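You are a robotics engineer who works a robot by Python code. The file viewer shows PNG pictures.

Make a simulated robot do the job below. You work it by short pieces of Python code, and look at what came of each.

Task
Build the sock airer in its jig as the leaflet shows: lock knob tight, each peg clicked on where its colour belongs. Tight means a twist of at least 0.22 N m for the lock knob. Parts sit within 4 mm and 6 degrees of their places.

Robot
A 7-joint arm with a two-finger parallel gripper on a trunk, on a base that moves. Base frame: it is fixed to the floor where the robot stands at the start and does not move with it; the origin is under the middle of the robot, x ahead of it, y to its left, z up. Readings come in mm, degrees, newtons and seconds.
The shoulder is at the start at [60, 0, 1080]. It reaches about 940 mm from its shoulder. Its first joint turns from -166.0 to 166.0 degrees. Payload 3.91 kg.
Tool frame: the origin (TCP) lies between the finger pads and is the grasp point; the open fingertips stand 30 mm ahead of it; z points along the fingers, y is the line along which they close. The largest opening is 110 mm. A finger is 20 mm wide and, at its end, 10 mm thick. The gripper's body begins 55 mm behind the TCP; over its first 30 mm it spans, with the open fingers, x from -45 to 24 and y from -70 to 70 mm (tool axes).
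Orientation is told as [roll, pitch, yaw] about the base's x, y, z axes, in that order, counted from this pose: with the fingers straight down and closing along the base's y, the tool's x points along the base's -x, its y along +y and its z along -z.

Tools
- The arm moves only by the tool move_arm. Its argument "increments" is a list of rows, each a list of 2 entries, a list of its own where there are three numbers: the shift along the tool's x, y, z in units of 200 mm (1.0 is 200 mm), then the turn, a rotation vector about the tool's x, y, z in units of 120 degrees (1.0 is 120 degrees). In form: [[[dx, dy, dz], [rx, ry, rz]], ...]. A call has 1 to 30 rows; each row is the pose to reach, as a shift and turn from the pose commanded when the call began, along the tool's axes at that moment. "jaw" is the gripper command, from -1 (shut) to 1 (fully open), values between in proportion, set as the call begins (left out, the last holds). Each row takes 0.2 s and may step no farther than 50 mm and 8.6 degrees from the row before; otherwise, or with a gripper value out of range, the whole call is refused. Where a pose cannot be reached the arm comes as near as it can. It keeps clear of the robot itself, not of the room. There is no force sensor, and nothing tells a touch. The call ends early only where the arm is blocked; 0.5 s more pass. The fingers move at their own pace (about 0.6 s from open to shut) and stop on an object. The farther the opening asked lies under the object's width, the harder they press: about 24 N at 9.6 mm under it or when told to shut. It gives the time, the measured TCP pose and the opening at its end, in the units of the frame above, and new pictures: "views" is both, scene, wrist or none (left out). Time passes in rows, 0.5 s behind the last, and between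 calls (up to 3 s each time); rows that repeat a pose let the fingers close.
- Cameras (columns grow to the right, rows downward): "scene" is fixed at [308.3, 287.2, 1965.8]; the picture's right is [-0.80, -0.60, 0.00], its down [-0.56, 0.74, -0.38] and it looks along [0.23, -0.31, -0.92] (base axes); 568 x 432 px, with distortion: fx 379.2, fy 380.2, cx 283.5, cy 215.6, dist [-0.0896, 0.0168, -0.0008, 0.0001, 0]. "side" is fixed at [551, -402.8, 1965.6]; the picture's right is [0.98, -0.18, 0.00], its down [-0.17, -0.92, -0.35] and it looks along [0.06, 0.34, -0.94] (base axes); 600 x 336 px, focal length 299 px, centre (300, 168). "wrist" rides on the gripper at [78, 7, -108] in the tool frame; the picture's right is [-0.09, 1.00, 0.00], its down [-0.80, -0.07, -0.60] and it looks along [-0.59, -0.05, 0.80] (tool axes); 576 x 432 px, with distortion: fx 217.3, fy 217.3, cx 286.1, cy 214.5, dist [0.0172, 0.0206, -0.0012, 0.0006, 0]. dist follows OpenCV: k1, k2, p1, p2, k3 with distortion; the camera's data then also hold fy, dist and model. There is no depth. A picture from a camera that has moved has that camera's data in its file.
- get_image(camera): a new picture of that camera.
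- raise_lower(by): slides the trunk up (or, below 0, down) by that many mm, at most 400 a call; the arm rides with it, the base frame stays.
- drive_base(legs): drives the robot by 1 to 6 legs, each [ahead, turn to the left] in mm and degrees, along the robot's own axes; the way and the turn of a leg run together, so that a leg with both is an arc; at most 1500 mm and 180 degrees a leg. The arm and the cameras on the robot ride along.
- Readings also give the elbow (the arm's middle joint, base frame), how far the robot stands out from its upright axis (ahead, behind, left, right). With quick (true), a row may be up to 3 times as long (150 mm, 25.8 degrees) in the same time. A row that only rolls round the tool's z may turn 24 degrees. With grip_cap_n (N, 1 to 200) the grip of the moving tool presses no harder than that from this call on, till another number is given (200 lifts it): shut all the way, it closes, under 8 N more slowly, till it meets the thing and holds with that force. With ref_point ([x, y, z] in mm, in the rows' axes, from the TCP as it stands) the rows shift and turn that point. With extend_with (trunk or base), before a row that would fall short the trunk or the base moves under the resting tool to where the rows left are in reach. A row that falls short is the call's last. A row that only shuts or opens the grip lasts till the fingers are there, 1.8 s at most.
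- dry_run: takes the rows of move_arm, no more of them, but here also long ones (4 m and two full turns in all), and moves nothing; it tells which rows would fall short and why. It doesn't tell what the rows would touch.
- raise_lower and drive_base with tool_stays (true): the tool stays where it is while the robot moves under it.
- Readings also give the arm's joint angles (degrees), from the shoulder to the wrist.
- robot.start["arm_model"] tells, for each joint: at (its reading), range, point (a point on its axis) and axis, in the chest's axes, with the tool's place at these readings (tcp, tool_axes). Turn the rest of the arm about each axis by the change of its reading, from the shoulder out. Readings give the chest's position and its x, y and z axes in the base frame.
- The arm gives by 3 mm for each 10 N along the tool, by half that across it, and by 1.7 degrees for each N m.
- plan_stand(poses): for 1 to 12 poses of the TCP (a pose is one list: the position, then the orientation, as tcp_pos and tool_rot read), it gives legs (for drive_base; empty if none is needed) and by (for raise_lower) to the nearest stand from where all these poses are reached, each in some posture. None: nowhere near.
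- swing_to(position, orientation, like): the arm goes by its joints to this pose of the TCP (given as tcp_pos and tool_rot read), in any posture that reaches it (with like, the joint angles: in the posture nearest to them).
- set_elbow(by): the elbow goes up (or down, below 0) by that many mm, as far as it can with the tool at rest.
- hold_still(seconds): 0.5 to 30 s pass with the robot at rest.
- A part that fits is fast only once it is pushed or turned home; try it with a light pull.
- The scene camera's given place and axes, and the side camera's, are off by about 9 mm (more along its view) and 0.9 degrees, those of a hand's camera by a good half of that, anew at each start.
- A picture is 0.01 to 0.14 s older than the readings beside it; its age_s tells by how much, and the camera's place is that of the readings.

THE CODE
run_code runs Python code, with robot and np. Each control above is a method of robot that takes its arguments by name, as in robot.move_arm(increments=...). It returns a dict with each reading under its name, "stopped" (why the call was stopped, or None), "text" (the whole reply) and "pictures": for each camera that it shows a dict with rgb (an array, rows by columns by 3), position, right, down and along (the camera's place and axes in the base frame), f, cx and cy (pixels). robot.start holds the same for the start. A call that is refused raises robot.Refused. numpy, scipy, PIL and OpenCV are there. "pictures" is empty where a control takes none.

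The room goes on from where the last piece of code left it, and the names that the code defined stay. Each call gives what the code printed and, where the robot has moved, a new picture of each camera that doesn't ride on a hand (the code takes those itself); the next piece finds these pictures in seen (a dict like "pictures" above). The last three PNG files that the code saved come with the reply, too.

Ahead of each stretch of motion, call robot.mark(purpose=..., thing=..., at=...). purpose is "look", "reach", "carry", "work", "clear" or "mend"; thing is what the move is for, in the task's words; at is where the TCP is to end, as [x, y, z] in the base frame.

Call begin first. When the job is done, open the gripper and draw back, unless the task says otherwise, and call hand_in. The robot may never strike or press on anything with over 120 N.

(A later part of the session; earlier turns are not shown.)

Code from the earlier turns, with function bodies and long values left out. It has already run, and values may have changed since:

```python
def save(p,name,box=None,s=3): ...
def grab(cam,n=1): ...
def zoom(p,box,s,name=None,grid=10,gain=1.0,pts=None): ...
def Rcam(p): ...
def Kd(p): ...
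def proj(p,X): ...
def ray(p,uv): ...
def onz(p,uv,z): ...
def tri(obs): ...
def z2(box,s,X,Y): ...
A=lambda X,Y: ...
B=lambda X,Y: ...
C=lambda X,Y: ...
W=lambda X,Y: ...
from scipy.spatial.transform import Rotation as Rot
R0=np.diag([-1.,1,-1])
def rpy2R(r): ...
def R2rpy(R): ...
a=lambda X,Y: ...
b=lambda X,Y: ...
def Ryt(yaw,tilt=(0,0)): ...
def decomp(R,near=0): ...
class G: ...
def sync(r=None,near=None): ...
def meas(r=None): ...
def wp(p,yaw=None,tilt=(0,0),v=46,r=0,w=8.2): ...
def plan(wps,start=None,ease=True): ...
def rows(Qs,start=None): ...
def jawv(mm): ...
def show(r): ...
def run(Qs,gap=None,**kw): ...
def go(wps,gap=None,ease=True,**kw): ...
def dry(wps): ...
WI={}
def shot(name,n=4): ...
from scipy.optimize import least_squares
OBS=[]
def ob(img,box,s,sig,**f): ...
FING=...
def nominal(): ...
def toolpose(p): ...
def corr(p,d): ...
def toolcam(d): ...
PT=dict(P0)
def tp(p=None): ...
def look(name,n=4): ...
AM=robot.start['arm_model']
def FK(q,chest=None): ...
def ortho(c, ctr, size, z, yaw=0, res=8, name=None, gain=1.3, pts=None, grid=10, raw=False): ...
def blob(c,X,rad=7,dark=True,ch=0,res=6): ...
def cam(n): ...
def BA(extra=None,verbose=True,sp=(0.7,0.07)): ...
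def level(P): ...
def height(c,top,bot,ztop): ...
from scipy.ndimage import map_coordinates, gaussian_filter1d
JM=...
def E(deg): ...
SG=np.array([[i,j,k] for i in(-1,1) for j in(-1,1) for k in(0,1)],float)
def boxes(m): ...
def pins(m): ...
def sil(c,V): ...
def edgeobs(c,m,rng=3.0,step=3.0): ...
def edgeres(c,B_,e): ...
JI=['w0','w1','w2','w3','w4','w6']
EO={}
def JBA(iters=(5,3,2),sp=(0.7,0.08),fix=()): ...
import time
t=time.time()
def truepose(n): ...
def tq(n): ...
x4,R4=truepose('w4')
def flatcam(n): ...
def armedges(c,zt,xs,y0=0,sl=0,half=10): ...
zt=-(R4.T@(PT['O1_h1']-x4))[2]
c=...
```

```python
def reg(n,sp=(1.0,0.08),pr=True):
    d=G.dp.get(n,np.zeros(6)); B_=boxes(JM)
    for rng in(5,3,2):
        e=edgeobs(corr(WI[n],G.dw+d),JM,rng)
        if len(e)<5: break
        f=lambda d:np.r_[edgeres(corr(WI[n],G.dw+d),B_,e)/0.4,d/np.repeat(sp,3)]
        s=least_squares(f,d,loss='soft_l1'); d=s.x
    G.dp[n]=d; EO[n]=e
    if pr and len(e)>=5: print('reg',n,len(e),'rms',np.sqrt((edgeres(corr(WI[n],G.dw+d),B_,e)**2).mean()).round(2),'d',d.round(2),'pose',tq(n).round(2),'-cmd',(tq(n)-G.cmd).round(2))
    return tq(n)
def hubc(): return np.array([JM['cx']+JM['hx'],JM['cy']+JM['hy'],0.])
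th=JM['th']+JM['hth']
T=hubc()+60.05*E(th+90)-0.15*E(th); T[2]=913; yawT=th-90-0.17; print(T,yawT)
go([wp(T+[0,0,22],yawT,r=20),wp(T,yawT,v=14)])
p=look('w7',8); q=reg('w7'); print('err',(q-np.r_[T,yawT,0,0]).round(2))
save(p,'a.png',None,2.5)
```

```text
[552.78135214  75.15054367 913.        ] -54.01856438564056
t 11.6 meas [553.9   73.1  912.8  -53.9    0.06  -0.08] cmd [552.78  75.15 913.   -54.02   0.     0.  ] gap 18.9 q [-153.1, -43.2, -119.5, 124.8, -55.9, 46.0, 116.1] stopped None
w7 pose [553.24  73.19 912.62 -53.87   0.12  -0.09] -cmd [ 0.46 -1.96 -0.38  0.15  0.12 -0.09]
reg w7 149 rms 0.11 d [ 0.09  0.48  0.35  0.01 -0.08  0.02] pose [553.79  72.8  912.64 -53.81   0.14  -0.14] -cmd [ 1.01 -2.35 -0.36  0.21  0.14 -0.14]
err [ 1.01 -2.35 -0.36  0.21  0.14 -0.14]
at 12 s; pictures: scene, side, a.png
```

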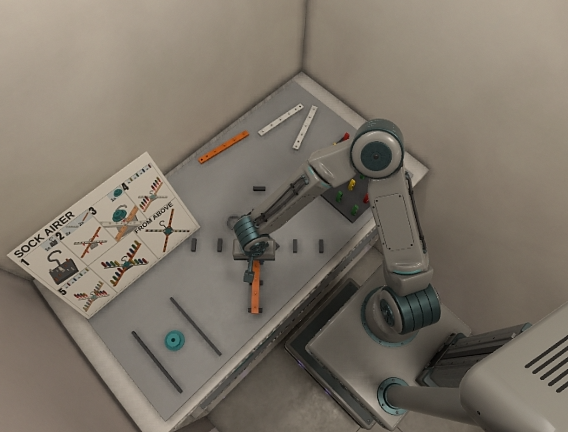

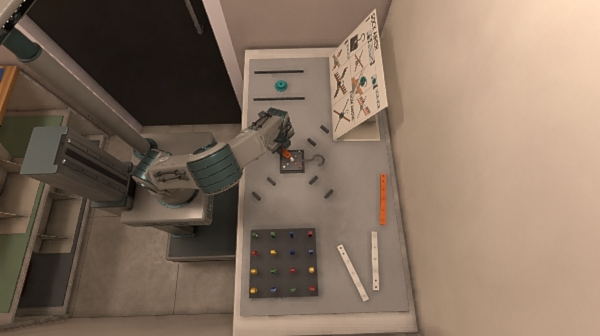

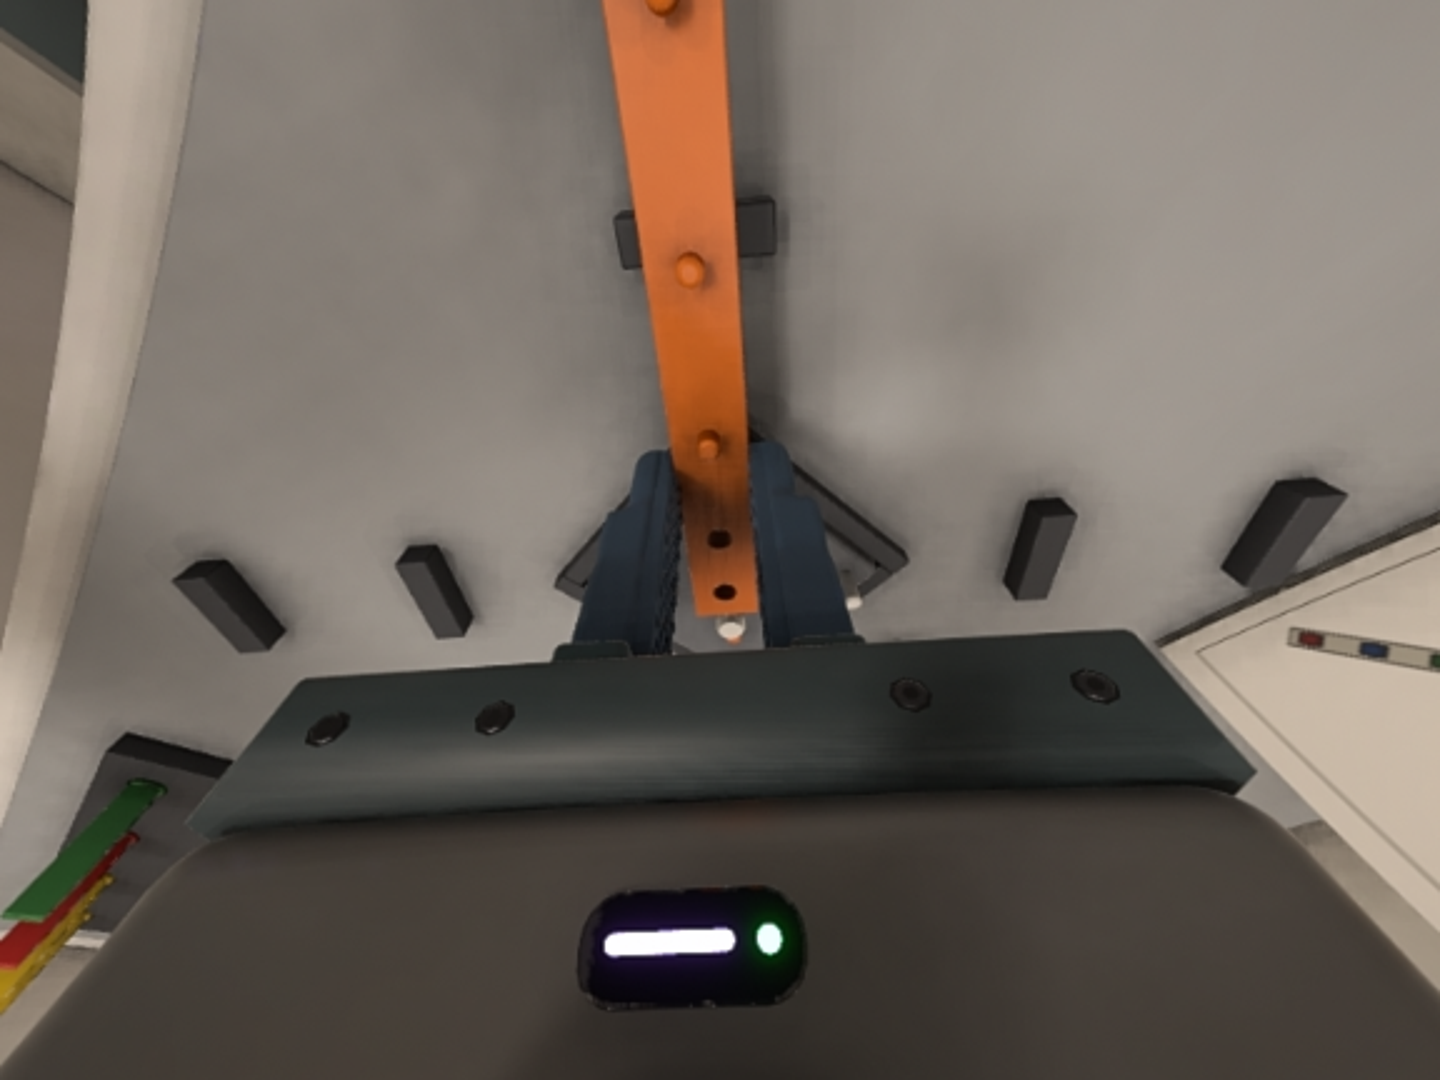

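```python
tgt=np.r_[T[:2],910.5,yawT,0,0]
run([G.cmd+(tgt-q)*[1,1,1,1,0,0]])
p=look('w8',8); q=reg('w8'); print('err',(q-tgt).round(2))
ortho(cam('w8'),T,(200,130),862.5,yaw=th-90,res=7,name='a.png',gain=1.6,pts=[hubc()+r*E(th+90) for r in(0,22,43,115)])
```

```text
t 12.2 meas [553.7   75.8  910.4  -54.4    0.06  -0.08] cmd [551.77  77.5  910.86 -54.23   0.     0.  ] gap 18.9 q [-152.9, -44.6, -118.3, 124.7, -57.5, 47.1, 118.2] stopped None
w8 pose [552.52  76.07 910.07 -54.39  -0.01  -0.08] -cmd [ 0.75 -1.43 -0.79 -0.17 -0.01 -0.08]
reg w8 142 rms 0.12 d [ 0.76  0.92  0.73  0.01 -0.11 -0.01] pose [554.01  75.56 910.05 -54.33   0.03  -0.17] -cmd [ 2.23 -1.94 -0.82 -0.1   0.03 -0.17]
err [ 1.22  0.41 -0.45 -0.31  0.03 -0.17]
at 12 s; pictures: scene, side, a.png
```

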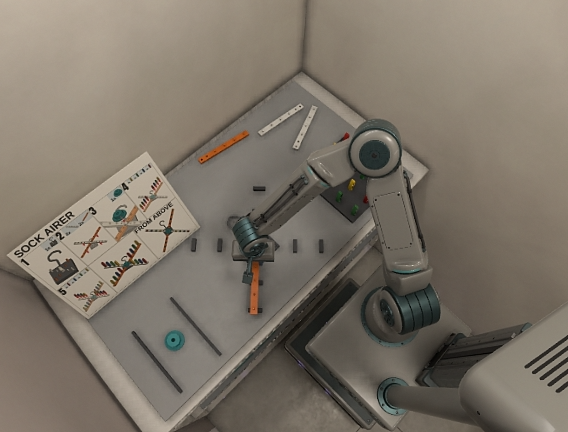

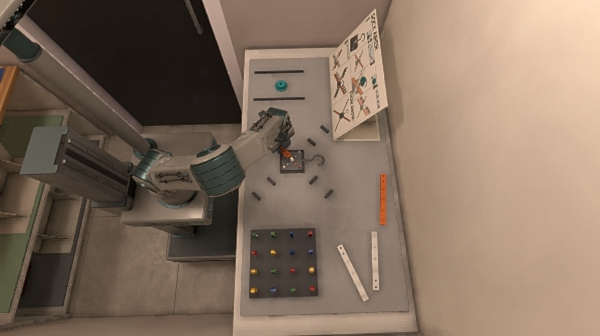

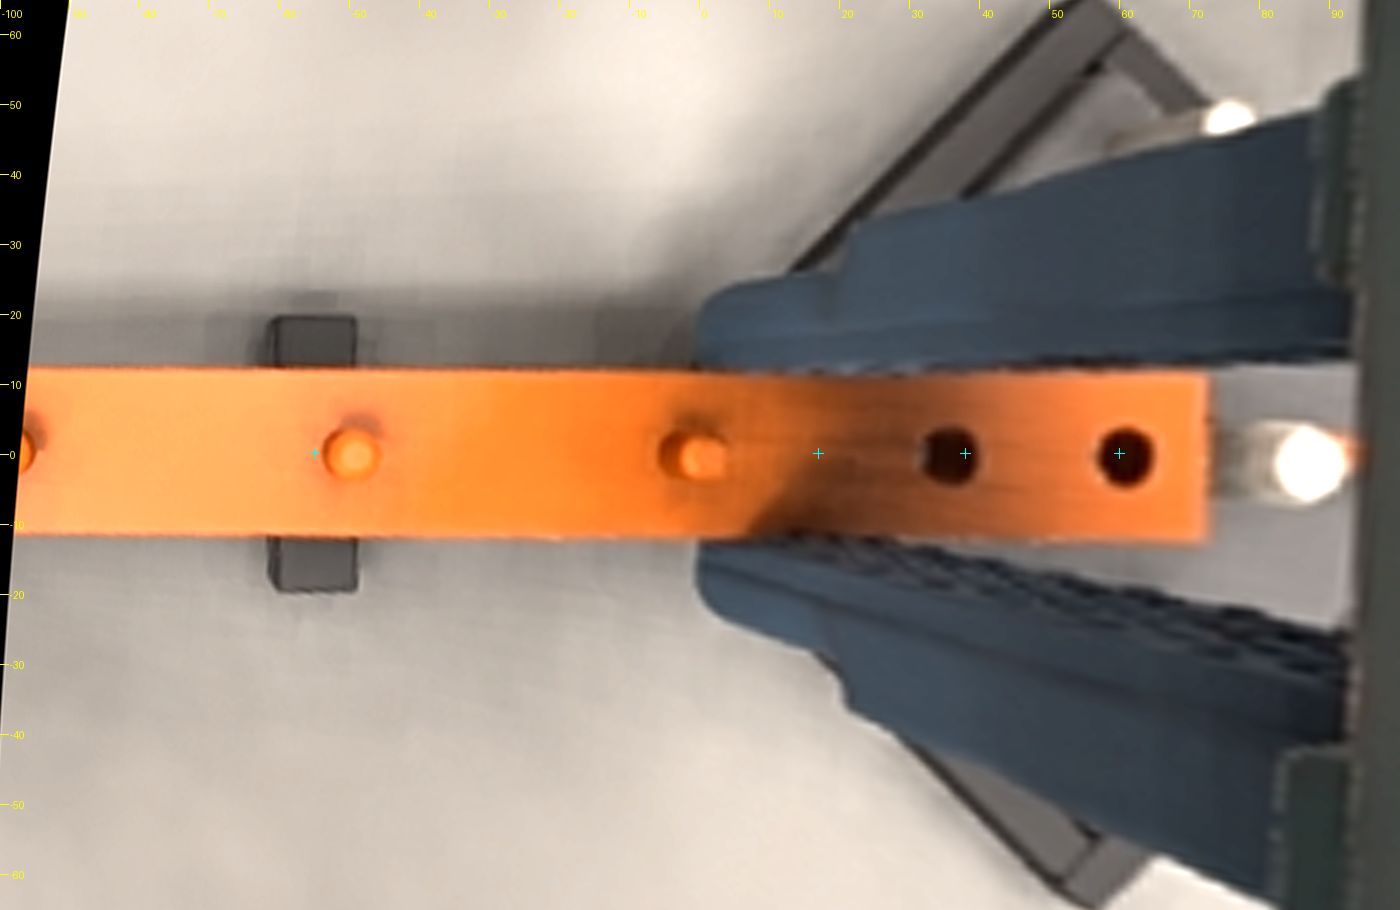

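```python
c1=G.cmd+np.array([-1.25,-0.3,-0.3,0.15,0,0])
run([c1,c1+[0,0,-2,0,0,0],c1+[0,0,-5,0,0,0]])
p=look('w9',8); q=reg('w9'); print('err',(q-tgt).round(2))
c=flatcam('w9'); print([blob(c,[x,0,zt]) for x in(17.4,38.5)]); print(armedges(c,zt,[-80,-70,-60,-50,-30]).round(2).T)
ortho(cam('w9'),T,(200,130),862.5,yaw=th-90,res=7,name='a.png',gain=1.6,pts=[hubc()+r*E(th+90) for r in(0,22,43,115)])
```

```text
t 13.0 meas [552.4   75.7  904.5  -54.4    0.12  -0.16] cmd [550.52  77.2  905.56 -54.08   0.     0.  ] gap 18.9 q [-153.4, -44.9, -119.0, 125.0, -58.2, 46.5, 119.0] stopped None
w9 pose [550.75  76.44 906.09 -54.38   0.13  -0.2 ] -cmd [ 0.23 -0.76  0.52 -0.3   0.13 -0.2 ]
reg w9 137 rms 0.12 d [1.68 0.45 1.58 0.02 0.01 0.05] pose [552.87  76.15 905.11 -54.35   0.1   -0.18] -cmd [ 2.35 -1.05 -0.45 -0.27  0.1  -0.18]
err [ 0.09  0.99 -5.39 -0.33  0.1  -0.18]
[(array([ 16.30021387,   0.11843556, -22.3911608 ]), np.float64(6.871387520042486)), (array([ 37.30567728,   0.08950503, -22.3911608 ]), np.float64(6.725724615476746))]
[[-80.   -70.   -60.   -50.   -30.  ]
 [ -0.2   -0.15  -0.1   -0.05  -0.1 ]
 [ 19.6   19.7   19.8   19.7   20.2 ]]
at 13 s; pictures: scene, side, a.png
```

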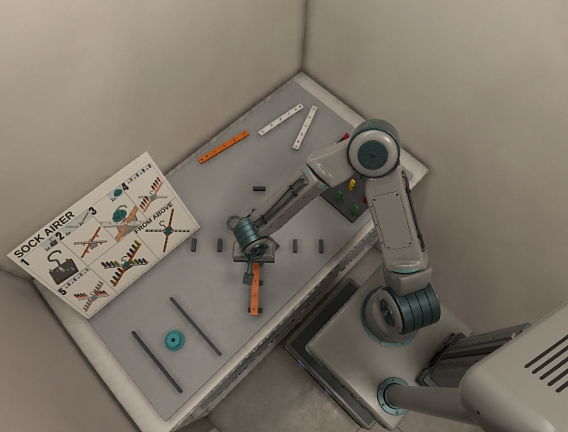

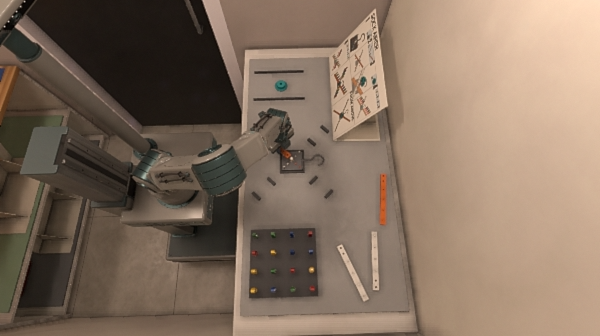

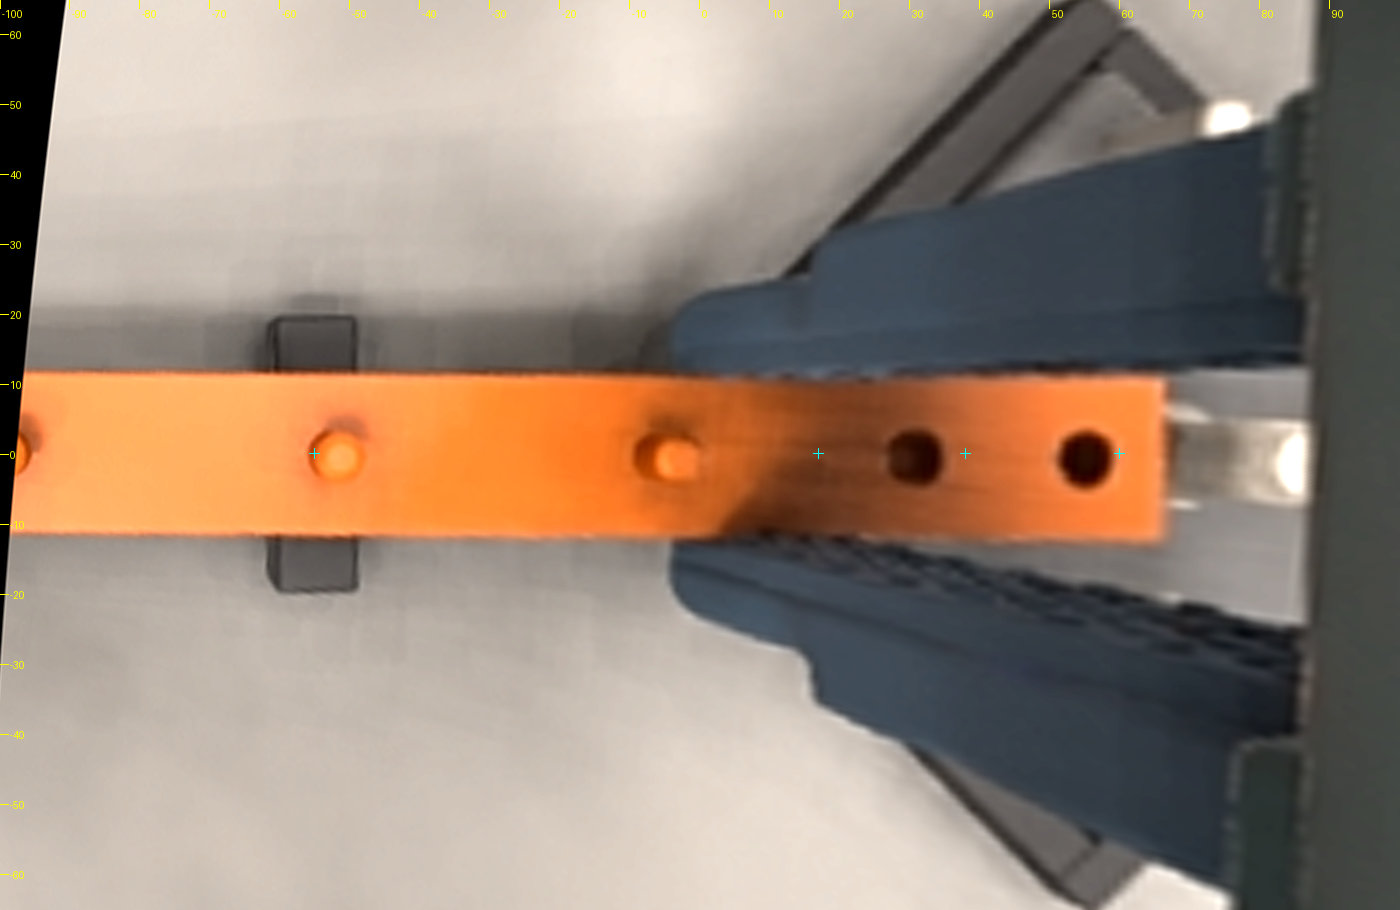

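```python
robot.mark(purpose='work',thing='press the first orange arm home on its pins',at=[552.8,75.2,894])
c1=G.cmd+np.array([0,-0.7,0,0.1,0,0])
run([c1+[0,0,-d,0,0,0] for d in(2.5,6,10,13,14)])
p=look('w10',8); q=reg('w10'); print('err',(q-tgt).round(2))
c=flatcam('w10'); print(armedges(c,zt,[-80,-70,-60,-50,-30]).round(2).T)
ortho(cam('w10'),T,(200,130),870.5,yaw=th-90,res=7,name='a.png',gain=1.6,pts=[hubc()+r*E(th+90) for r in(0,22,43,75,115)])
```

```text
t 14.2 meas [553.5   75.2  894.1  -53.9    0.28  -0.04] cmd [550.52  76.5  891.56 -53.98   0.     0.  ] gap 18.9 q [-152.3, -48.4, -117.6, 125.1, -62.5, 48.1, 121.3] stopped None
w10 pose [552.42  75.11 893.81 -53.84   0.34  -0.01] -cmd [ 1.9  -1.39  2.25  0.13  0.34 -0.01]
reg w10 117 rms 0.14 d [ 0.48  0.82  0.04  0.01 -0.05 -0.01] pose [553.29  74.81 894.28 -53.83   0.35  -0.05] -cmd [ 2.77 -1.69  2.72  0.15  0.35 -0.05]
err [  0.51  -0.34 -16.22   0.19   0.35  -0.05]
[[-80.   -70.   -60.   -50.   -30.  ]
 [ -0.1   -0.1   -0.1    0.    -0.05]
 [ 19.6   19.6   19.8   19.6   20.1 ]]
at 14 s; pictures: scene, side, a.png
```

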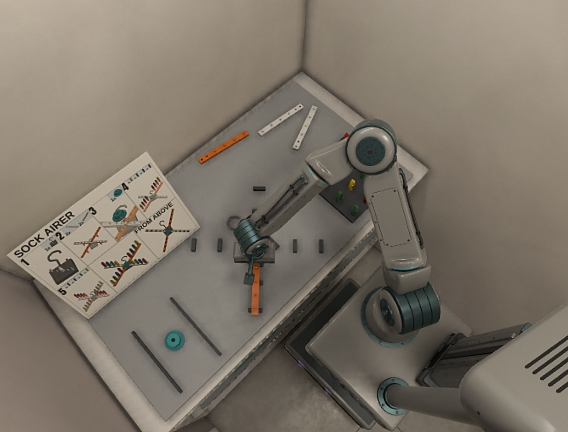

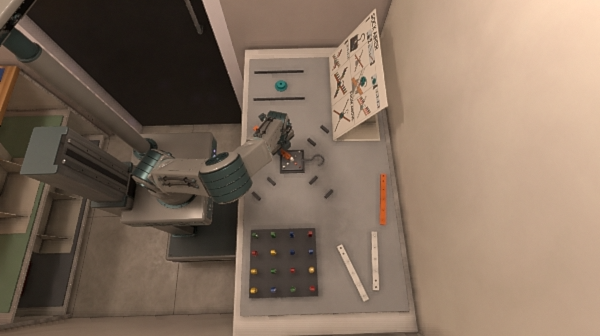

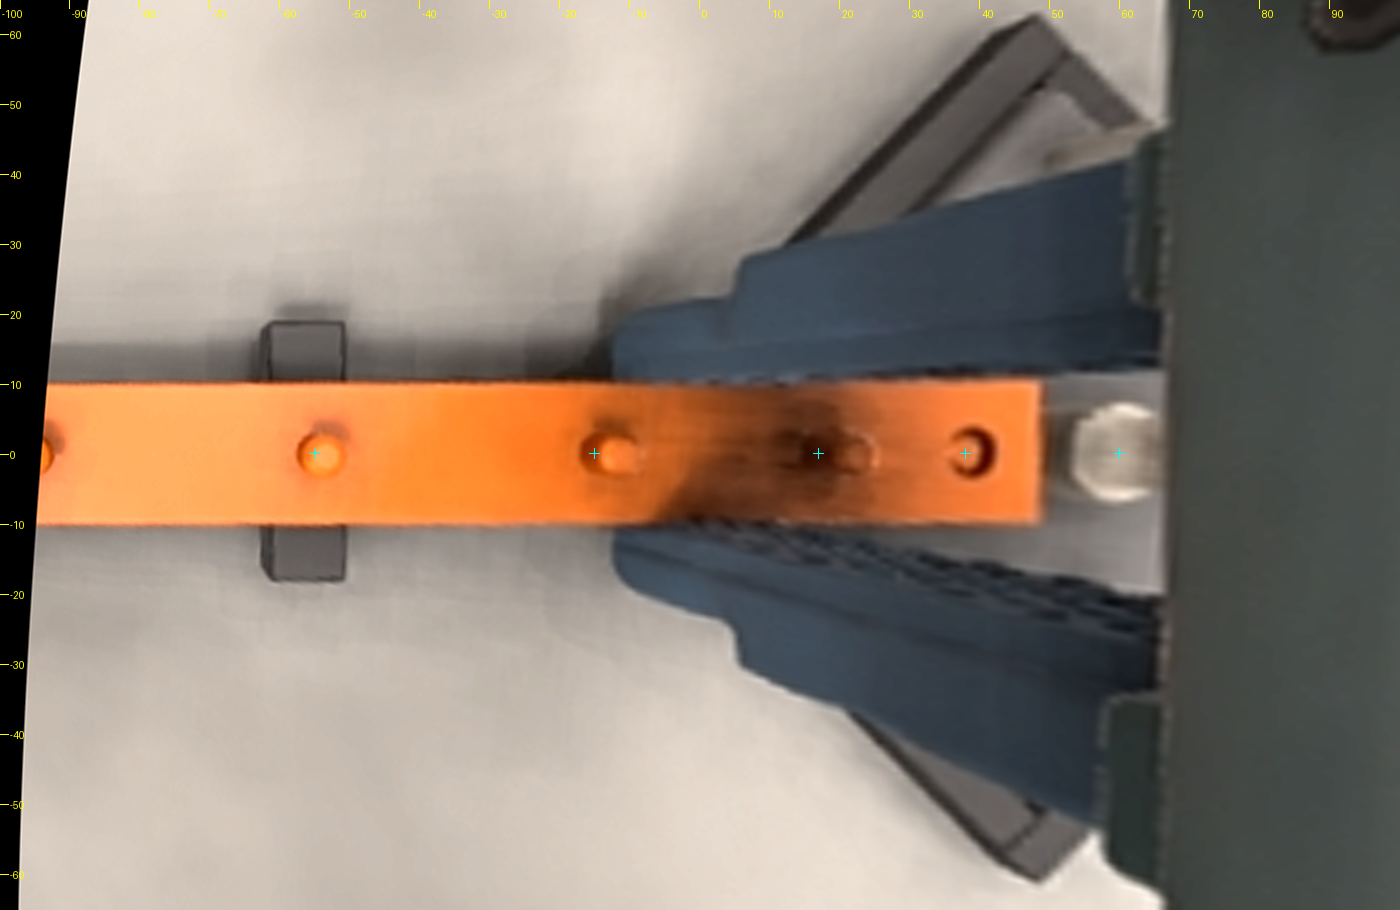

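```python
LIM=np.array(AM['range'])
def IK(x,R,q0,wq=0.02):
    q0=np.array(q0,float)
    def f(q):
        p,Rr,_=FK(q); return np.r_[p-x,np.degrees(Rot.from_matrix(Rr@R.T).as_rotvec())*3,wq*(q-q0)]
    s=least_squares(f,np.clip(q0,LIM[:,0]+.1,LIM[:,1]-.1),bounds=(LIM[:,0],LIM[:,1])); return s.x,np.abs(s.fun[:6]).max()
def dev(qa,qb):
    P=np.array([FK(qa+t*(qb-qa))[0] for t in np.linspace(0,1,21)]); a,b=P[0],P[-1]
    t=np.clip((P-a)@(b-a)/((b-a)@(b-a)),0,1); return np.linalg.norm(P-(a+t[:,None]*(b-a)),axis=1).max().round(0),P[::4].round(0).tolist()
qn=np.array(G.last['joint angles'])
for za in(960,1050,1120):
    qa,e=IK(np.array([540,40,za]),Ryt(-40),qn)
    print('start',za,qa.round(0),round(e,2))
    for tg,tl in(((900,-180,950),25),((700,-120,1000),10)):
        R=Ryt(-16,tl*np.array([-0.278,-0.961]))
        for q0 in([0,60,0,50,0,60,0],[-30,60,-60,50,50,60,0],[-45,60,-90,50,60,60,0]):
            qb,e=IK(np.array(tg),R,q0); print('  ',tg,qb.round(0),round(e,2),dev(qa,qb))
```

```text
start 960 [-138.  -45. -103.  127.  -56.   56.  100.] 0.0
   (900, -180, 950) [ 2. 58. -3. 58.  1. 40.  4.] 0.01 (np.float64(359.0), [[540.0, 40.0, 960.0], [624.0, -34.0, 1165.0], [660.0, -28.0, 1300.0], [749.0, 3.0, 1286.0], [857.0, -45.0, 1138.0], [900.0, -180.0, 950.0]])
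   (900, -180, 950) [-18.  66. -50.  58.  57.  50. -23.] 0.01 (np.float64(334.0), [[540.0, 40.0, 960.0], [604.0, -45.0, 1130.0], [640.0, -58.0, 1261.0], [723.0, -33.0, 1282.0], [840.0, -64.0, 1165.0], [900.0, -180.0, 950.0]])
   (900, -180, 950) [-22.  74. -68.  58.  76.  59. -27.] 0.01 (np.float64(333.0), [[540.0, 40.0, 960.0], [593.0, -54.0, 1122.0], [626.0, -71.0, 1253.0], [710.0, -46.0, 1285.0], [834.0, -69.0, 1177.0], [900.0, -180.0, 950.0]])
   (700, -120, 1000) [-0. 29. -3. 99.  1. 41.  5.] 0.01 (np.float64(225.0), [[540.0, 40.0, 960.0], [579.0, -23.0, 1103.0], [589.0, -45.0, 1193.0], [621.0, -44.0, 1196.0], [670.0, -67.0, 1117.0], [700.0, -120.0, 1000.0]])
   (700, -120, 1000) [-37.  42. -56.  99.  45.  52. -29.] 0.01 (np.float64(185.0), [[540.0, 40.0, 960.0], [558.0, -21.0, 1068.0], [566.0, -42.0, 1142.0], [597.0, -41.0, 1160.0], [652.0, -58.0, 1111.0], [700.0, -120.0, 1000.0]])
   (700, -120, 1000) [-44.  53. -73.  99.  61.  63. -38.] 0.01 (np.float64(183.0), [[540.0, 40.0, 960.0], [546.0, -28.0, 1063.0], [548.0, -46.0, 1135.0], [579.0, -40.0, 1154.0], [642.0, -54.0, 1109.0], [700.0, -120.0, 1000.0]])
start 1050 [-130.  -45.  -87.  121.  -48.   70.   96.] 0.0
   (900, -180, 950) [ 2. 58. -3. 58.  1. 40.  4.] 0.01 (np.float64(291.0), [[540.0, 40.0, 1050.0], [594.0, -6.0, 1219.0], [641.0, 14.0, 1311.0], [742.0, 32.0, 1276.0], [854.0, -32.0, 1131.0], [900.0, -180.0, 950.0]])
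   (900, -180, 950) [-18.  66. -50.  58.  57.  50. -23.] 0.01 (np.float64(261.0), [[540.0, 40.0, 1050.0], [578.0, -10.0, 1185.0], [625.0, -5.0, 1272.0], [722.0, 5.0, 1266.0], [840.0, -47.0, 1150.0], [900.0, -180.0, 950.0]])
   (900, -180, 950) [-22.  74. -68.  58.  76.  59. -27.] 0.01 (np.float64(255.0), [[540.0, 40.0, 1050.0], [569.0, -16.0, 1175.0], [615.0, -16.0, 1262.0], [713.0, -6.0, 1266.0], [836.0, -53.0, 1158.0], [900.0, -180.0, 950.0]])
   (700, -120, 1000) [-0. 29. -3. 99.  1. 41.  5.] 0.01 (np.float64(183.0), [[540.0, 40.0, 1050.0], [556.0, -5.0, 1163.0], [570.0, -13.0, 1220.0], [613.0, -15.0, 1202.0], [668.0, -51.0, 1117.0], [700.0, -120.0, 1000.0]])
   (700, -120, 1000) [-37.  42. -56.  99.  45.  52. -29.] 0.01 (np.float64(131.0), [[540.0, 40.0, 1050.0], [539.0, 3.0, 1127.0], [551.0, -2.0, 1169.0], [592.0, -5.0, 1164.0], [653.0, -38.0, 1106.0], [700.0, -120.0, 1000.0]])
   (700, -120, 1000) [-44.  53. -73.  99.  61.  63. -38.] 0.01 (np.float64(119.0), [[540.0, 40.0, 1050.0], [528.0, 0.0, 1121.0], [535.0, -3.0, 1159.0], [577.0, -2.0, 1154.0], [644.0, -34.0, 1100.0], [700.0, -120.0, 1000.0]])
start 1120 [-127.  -45.  -78.  115.  -44.   81.   95.] 0.01
   (900, -180, 950) [ 2. 58. -3. 58.  1. 40.  4.] 0.01 (np.float64(243.0), [[540.0, 40.0, 1120.0], [573.0, 14.0, 1267.0], [624.0, 45.0, 1333.0], [735.0, 59.0, 1282.0], [853.0, -19.0, 1134.0], [900.0, -180.0, 950.0]])
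   (900, -180, 950) [-18.  66. -50.  58.  57.  50. -23.] 0.01 (np.float64(215.0), [[540.0, 40.0, 1120.0], [560.0, 15.0, 1233.0], [612.0, 33.0, 1293.0], [718.0, 39.0, 1268.0], [841.0, -29.0, 1147.0], [900.0, -180.0, 950.0]])
   (900, -180, 950) [-22.  74. -68.  58.  76.  59. -27.] 0.01 (np.float64(207.0), [[540.0, 40.0, 1120.0], [553.0, 11.0, 1223.0], [605.0, 26.0, 1282.0], [712.0, 29.0, 1265.0], [838.0, -35.0, 1152.0], [900.0, -180.0, 950.0]])
   (700, -120, 1000) [-0. 29. -3. 99.  1. 41.  5.] 0.01 (np.float64(135.0), [[540.0, 40.0, 1120.0], [541.0, 8.0, 1214.0], [557.0, 11.0, 1250.0], [608.0, 8.0, 1216.0], [669.0, -38.0, 1122.0], [700.0, -120.0, 1000.0]])
   (700, -120, 1000) [-37.  42. -56.  99.  45.  52. -29.] 0.01 (np.float64(80.0), [[540.0, 40.0, 1120.0], [528.0, 21.0, 1178.0], [541.0, 27.0, 1199.0], [589.0, 23.0, 1176.0], [655.0, -21.0, 1108.0], [700.0, -120.0, 1000.0]])
   (700, -120, 1000) [-44.  53. -73.  99.  61.  63. -38.] 0.01 (np.float64(70.0), [[540.0, 40.0, 1120.0], [518.0, 21.0, 1170.0], [527.0, 29.0, 1186.0], [576.0, 28.0, 1163.0], [647.0, -16.0, 1100.0], [700.0, -120.0, 1000.0]])
at 14 s; pictures: none, as the robot has not moved
```

```python
robot.mark(purpose='clear',thing='first orange arm',at=[556,65,1010])
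c0=G.cmd.copy(); c1=c0+[0,0,3,0,0,0]
Qs=np.r_[[c1,c1],plan([wp(c1[:3]+[0,0,45],v=35,r=30),wp([556,65,1010],-45)],start=c1)]
run(Qs,gap=44)
p=look('w11',4); reg('w11'); save(p,'a.png',None,2.5)
nO=E(-16.5); tO=lambda t,n=nO:t*np.array([n[1],-n[0]])
R=Ryt(-20,tO(10)); print(R[:,2])
qb,e=IK(np.array([730,-135,1000]),R,[-20,42,-25,95,20,45,-10]); print(qb.round(0),e,dev(np.array(G.last['joint angles']),qb))
```

```text
t 16.0 meas [ 559.3    64.1  1009.8   -45.1     0.14   -0.  ] cmd [ 556.   65. 1010.  -45.    0.    0.] gap 44.2 q [-139.9, -41.4, -100.2, 120.2, -47.7, 61.2, 100.8] stopped None
w11 pose [ 558.87   63.54 1010.56  -45.15    0.06   -0.03] -cmd [ 2.87 -1.46  0.56 -0.15  0.06 -0.03]
reg w11 171 rms 0.12 d [ 0.85 -0.16  0.7  -0.02 -0.05 -0.05] pose [ 559.76   63.96 1009.88  -45.16    0.12   -0.07] -cmd [ 3.76 -1.04 -0.12 -0.16  0.12 -0.07]
[ 0.1664973  -0.04931875 -0.98480775]
[-17.  36. -28.  92.  22.  47.  -8.] 0.00034829010649378874 (np.float64(211.0), [[559.0, 65.0, 1010.0], [585.0, 7.0, 1134.0], [598.0, -13.0, 1208.0], [637.0, -18.0, 1207.0], [695.0, -55.0, 1130.0], [730.0, -135.0, 1000.0]])
at 16 s; pictures: scene, side, a.png
```

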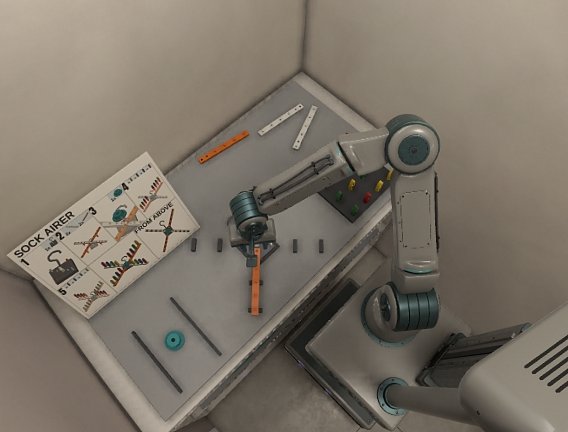

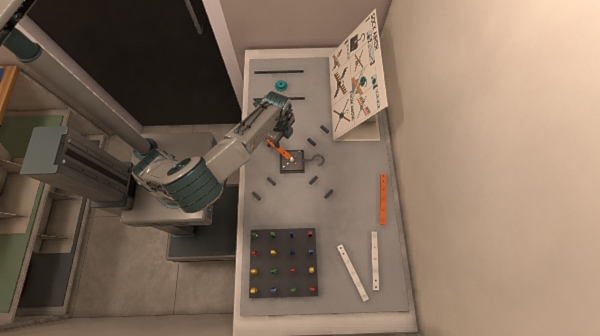

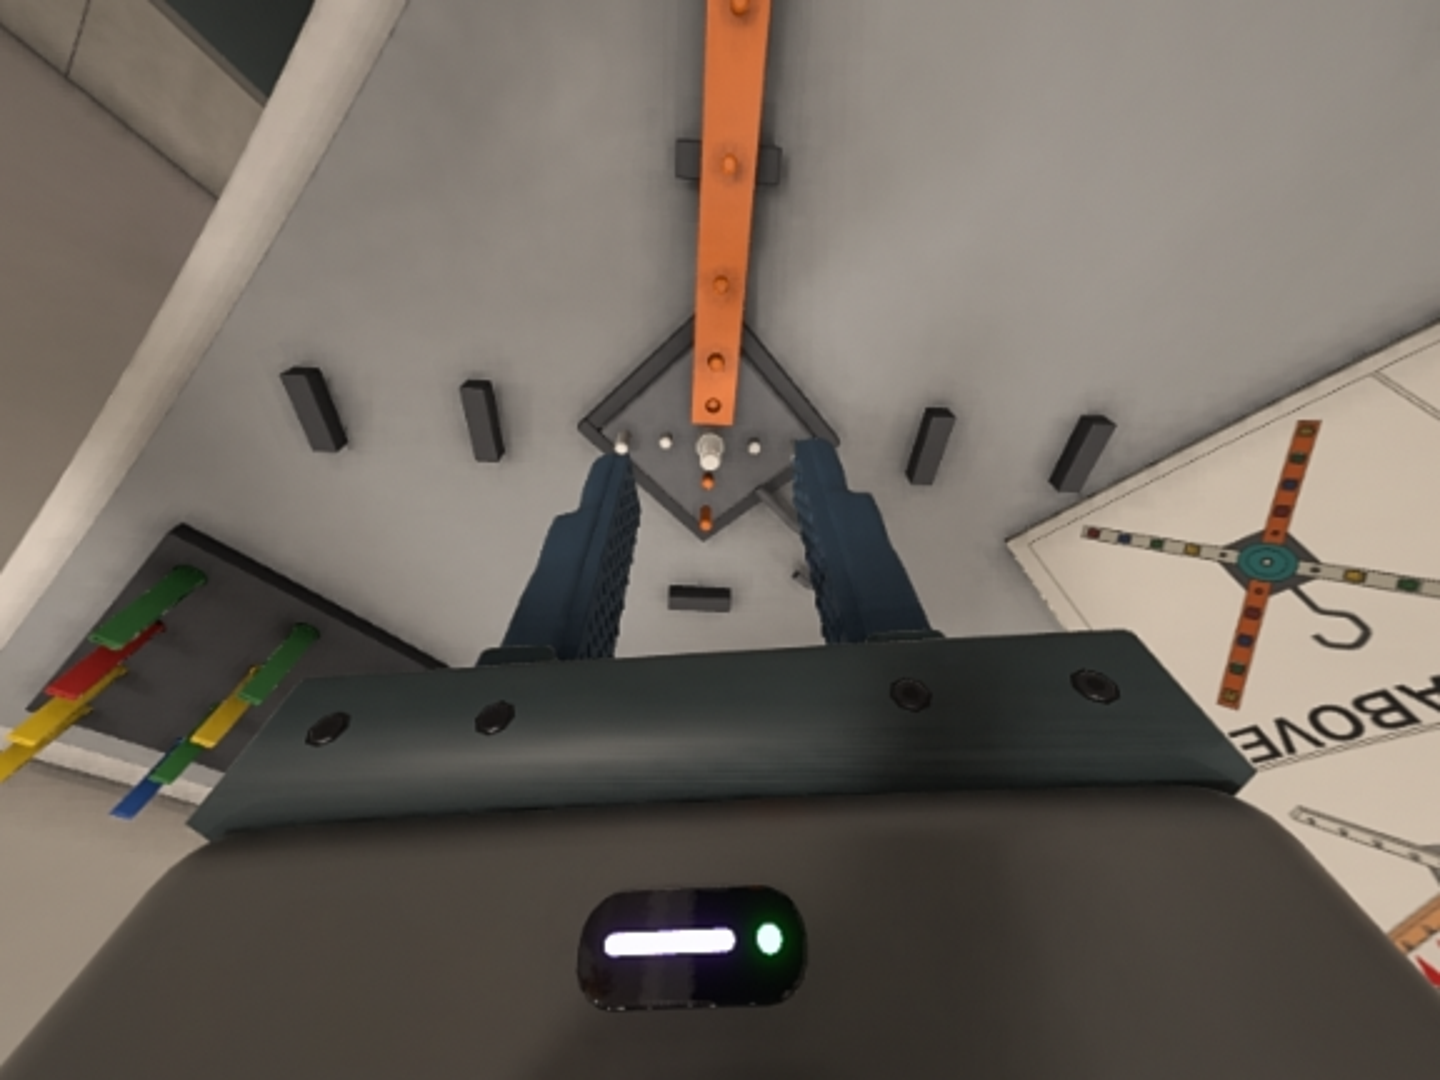

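```python
WI['w11']['rgb']=grab('wrist',12)['rgb']
zoom(WI['w11'],(425,160,576,295),9,'a.png',gain=1.2,grid=0)
zoom(WI['w7'],(505,240,576,285),18,'b.png',gain=1.3,grid=0)
zoom(WI['w11'],(0,200,180,335),7,'c.png',gain=1.8,grid=0)
```

```text
at 16 s; pictures: a.png, b.png, c.png
```

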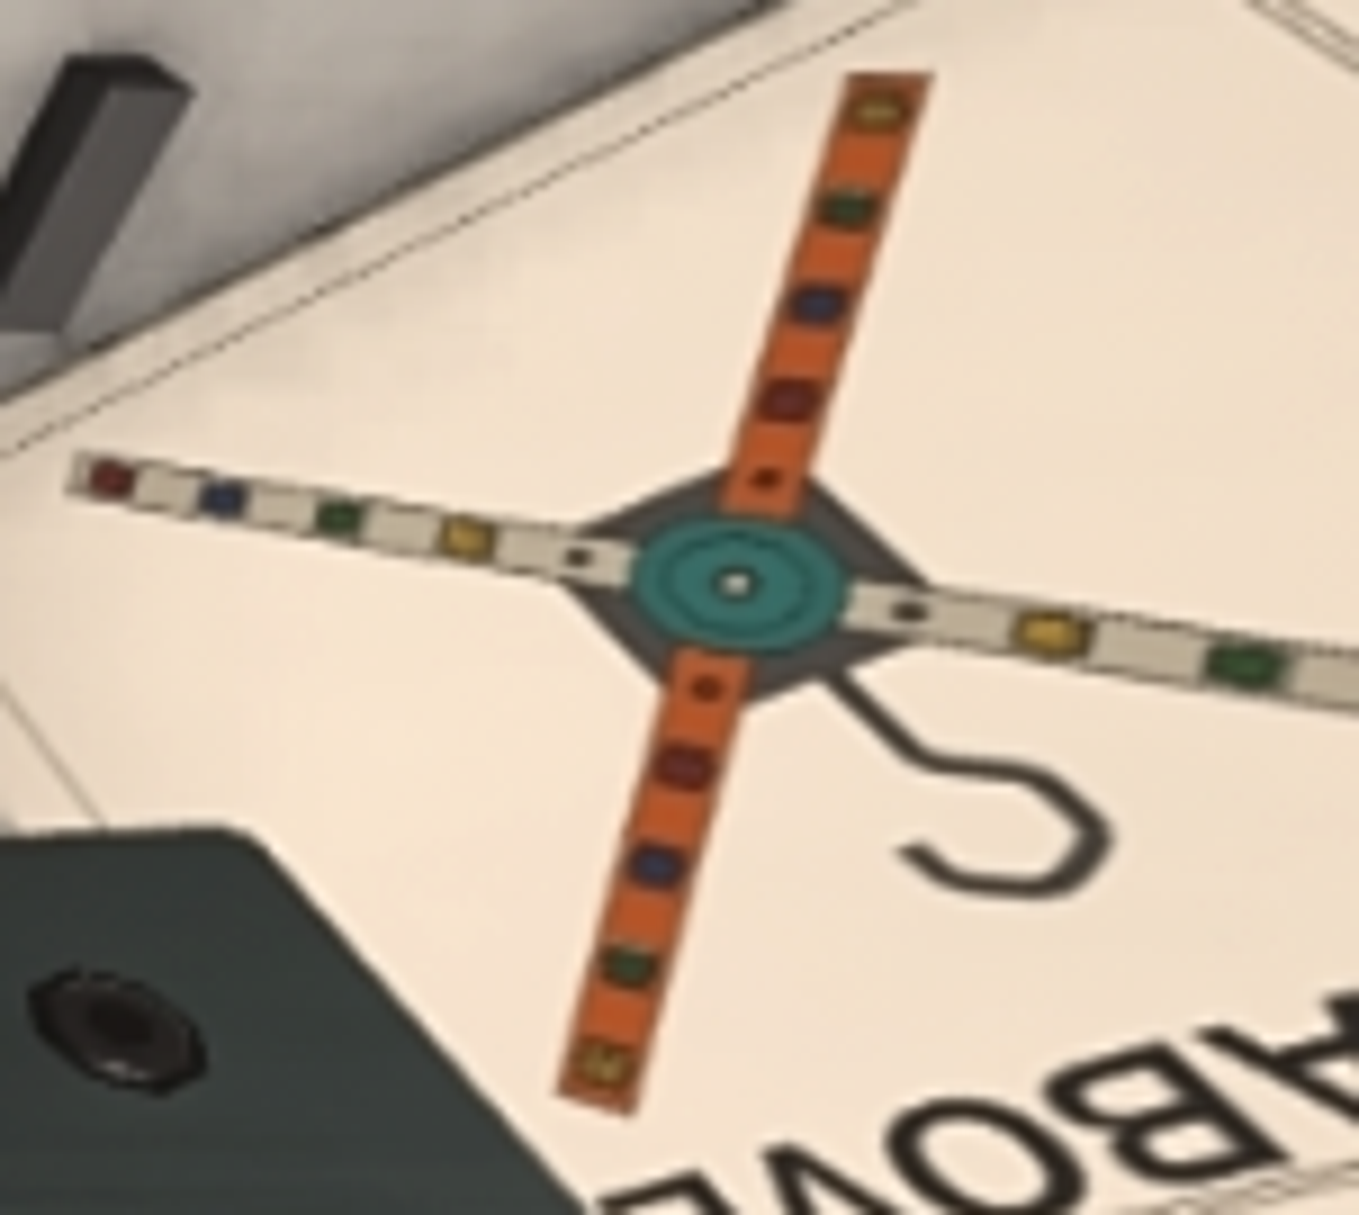

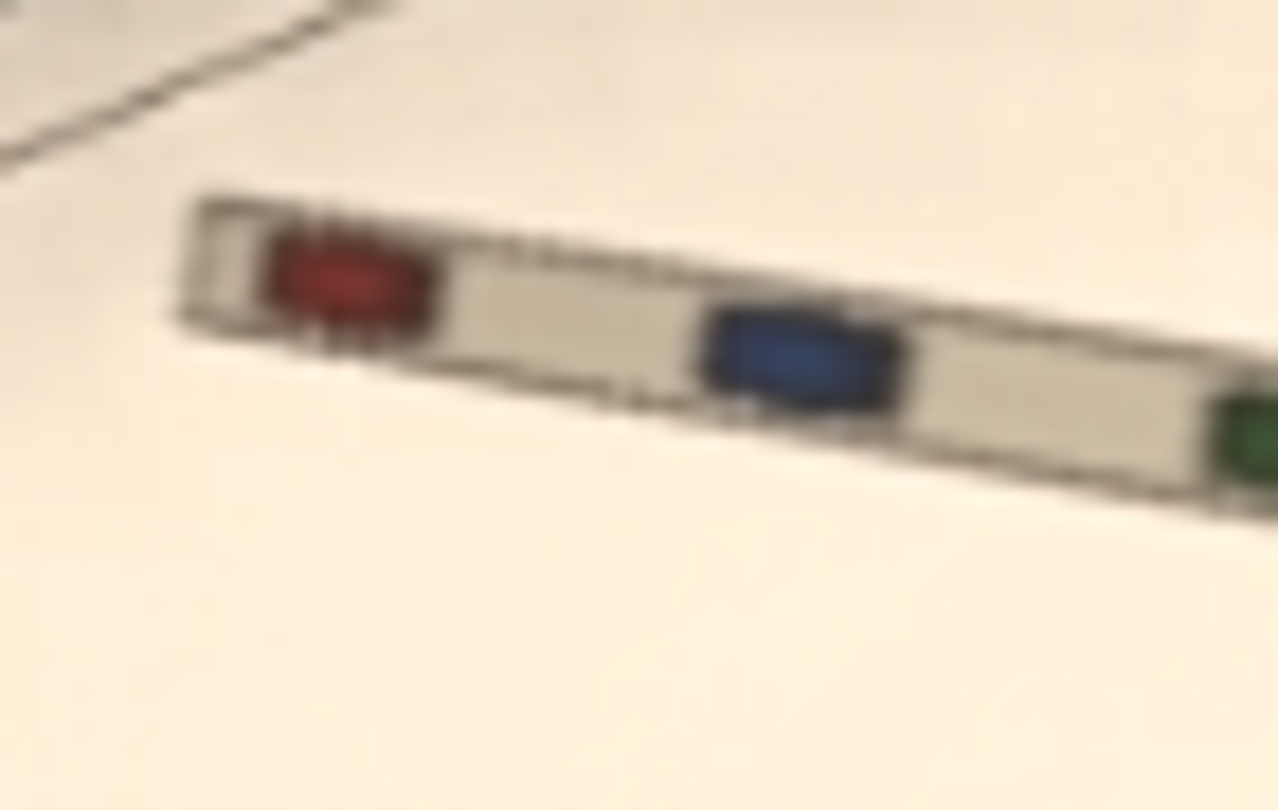

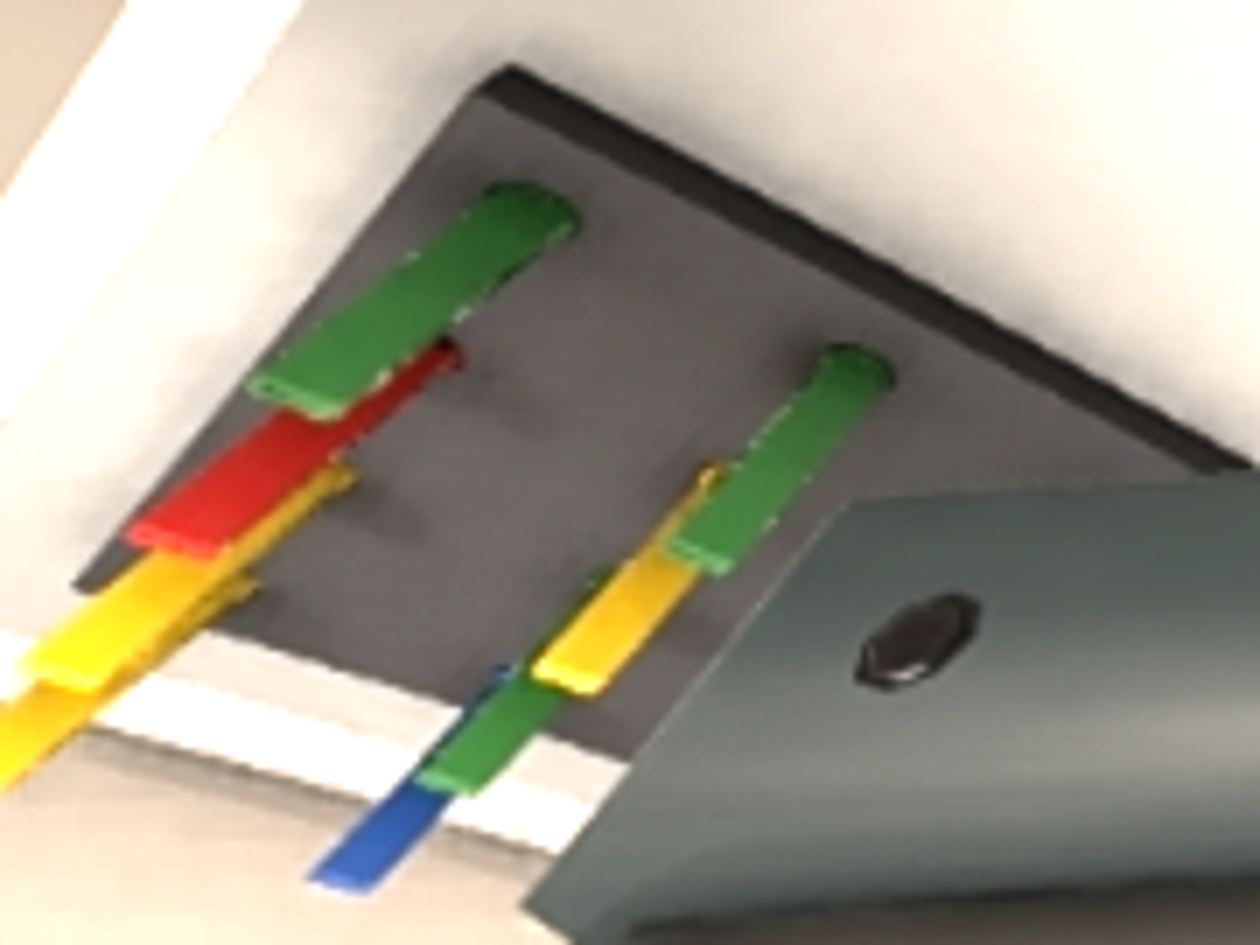

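```python
tl=tO(8); R=Ryt(-20,tl); xb=np.array([710,-125,1010])
qb,e=IK(xb,R,[-28,42,-40,97,30,50,-18]); print(qb.round(0),e,dev(np.array(G.last['joint angles']),qb))
robot.mark(purpose='reach',thing='second orange arm',at=[914,-188,886])
r=robot.swing_to(position=[float(v) for v in xb],orientation=[float(v) for v in R2rpy(R)],like=[float(v) for v in qb]); print(r['text'])
G.last=r; G.cmd=np.r_[xb,-20,tl]; show(r)
p=look('w12',8); reg('w12'); save(p,'a.png',None,2.5)
```

```text
[-27.  37. -42.  95.  31.  51. -15.] 0.0004666342590449349 (np.float64(190.0), [[559.0, 65.0, 1010.0], [577.0, 8.0, 1121.0], [586.0, -13.0, 1189.0], [619.0, -20.0, 1193.0], [672.0, -51.0, 1129.0], [710.0, -125.0, 1010.0]])
time_s: 20.5
tcp_pos: [710.9, -125.4, 1009.9]
tool_rot: [0.2, -8.1, -19.9]
finger_gap: 44.2
joint angles: [-25.4, 36.3, -39.2, 94.9, 28.3, 50.4, -12.5]
elbow: [404.1, 31.3, 1369.8]
trunk travel left (down, up): [-525.0, 85.0]
robot x, y, heading: [99.2, -7.2, -8.7]
stands out: [660.0, 256.0, 258.0, 258.0]
chest position: [100.4, -6.9, 1080.0]
chest axes: [[0.9886, -0.1506, -0.0001], [0.1506, 0.9886, -0.0001], [0.0001, 0.0001, 1.0]]
t 20.5 meas [ 710.9  -125.4  1009.9   -19.89   -2.57   -7.68] cmd [ 710.   -125.   1010.    -20.     -2.27   -7.67] gap 44.2 q [-25.4, 36.3, -39.2, 94.9, 28.3, 50.4, -12.5] stopped None
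w12 pose [ 709.25 -125.03 1010.5   -19.88   -2.48   -7.69] -cmd [-0.75 -0.03  0.5   0.12 -0.21 -0.02]
reg w12 28 rms 0.17 d [-0.62 -0.23  0.72  0.01 -0.    0.03] pose [ 709.32 -125.73 1009.83  -19.86   -2.5    -7.7 ] -cmd [-0.68 -0.73 -0.17  0.14 -0.23 -0.03]
at 20 s; pictures: scene, side, a.png
```

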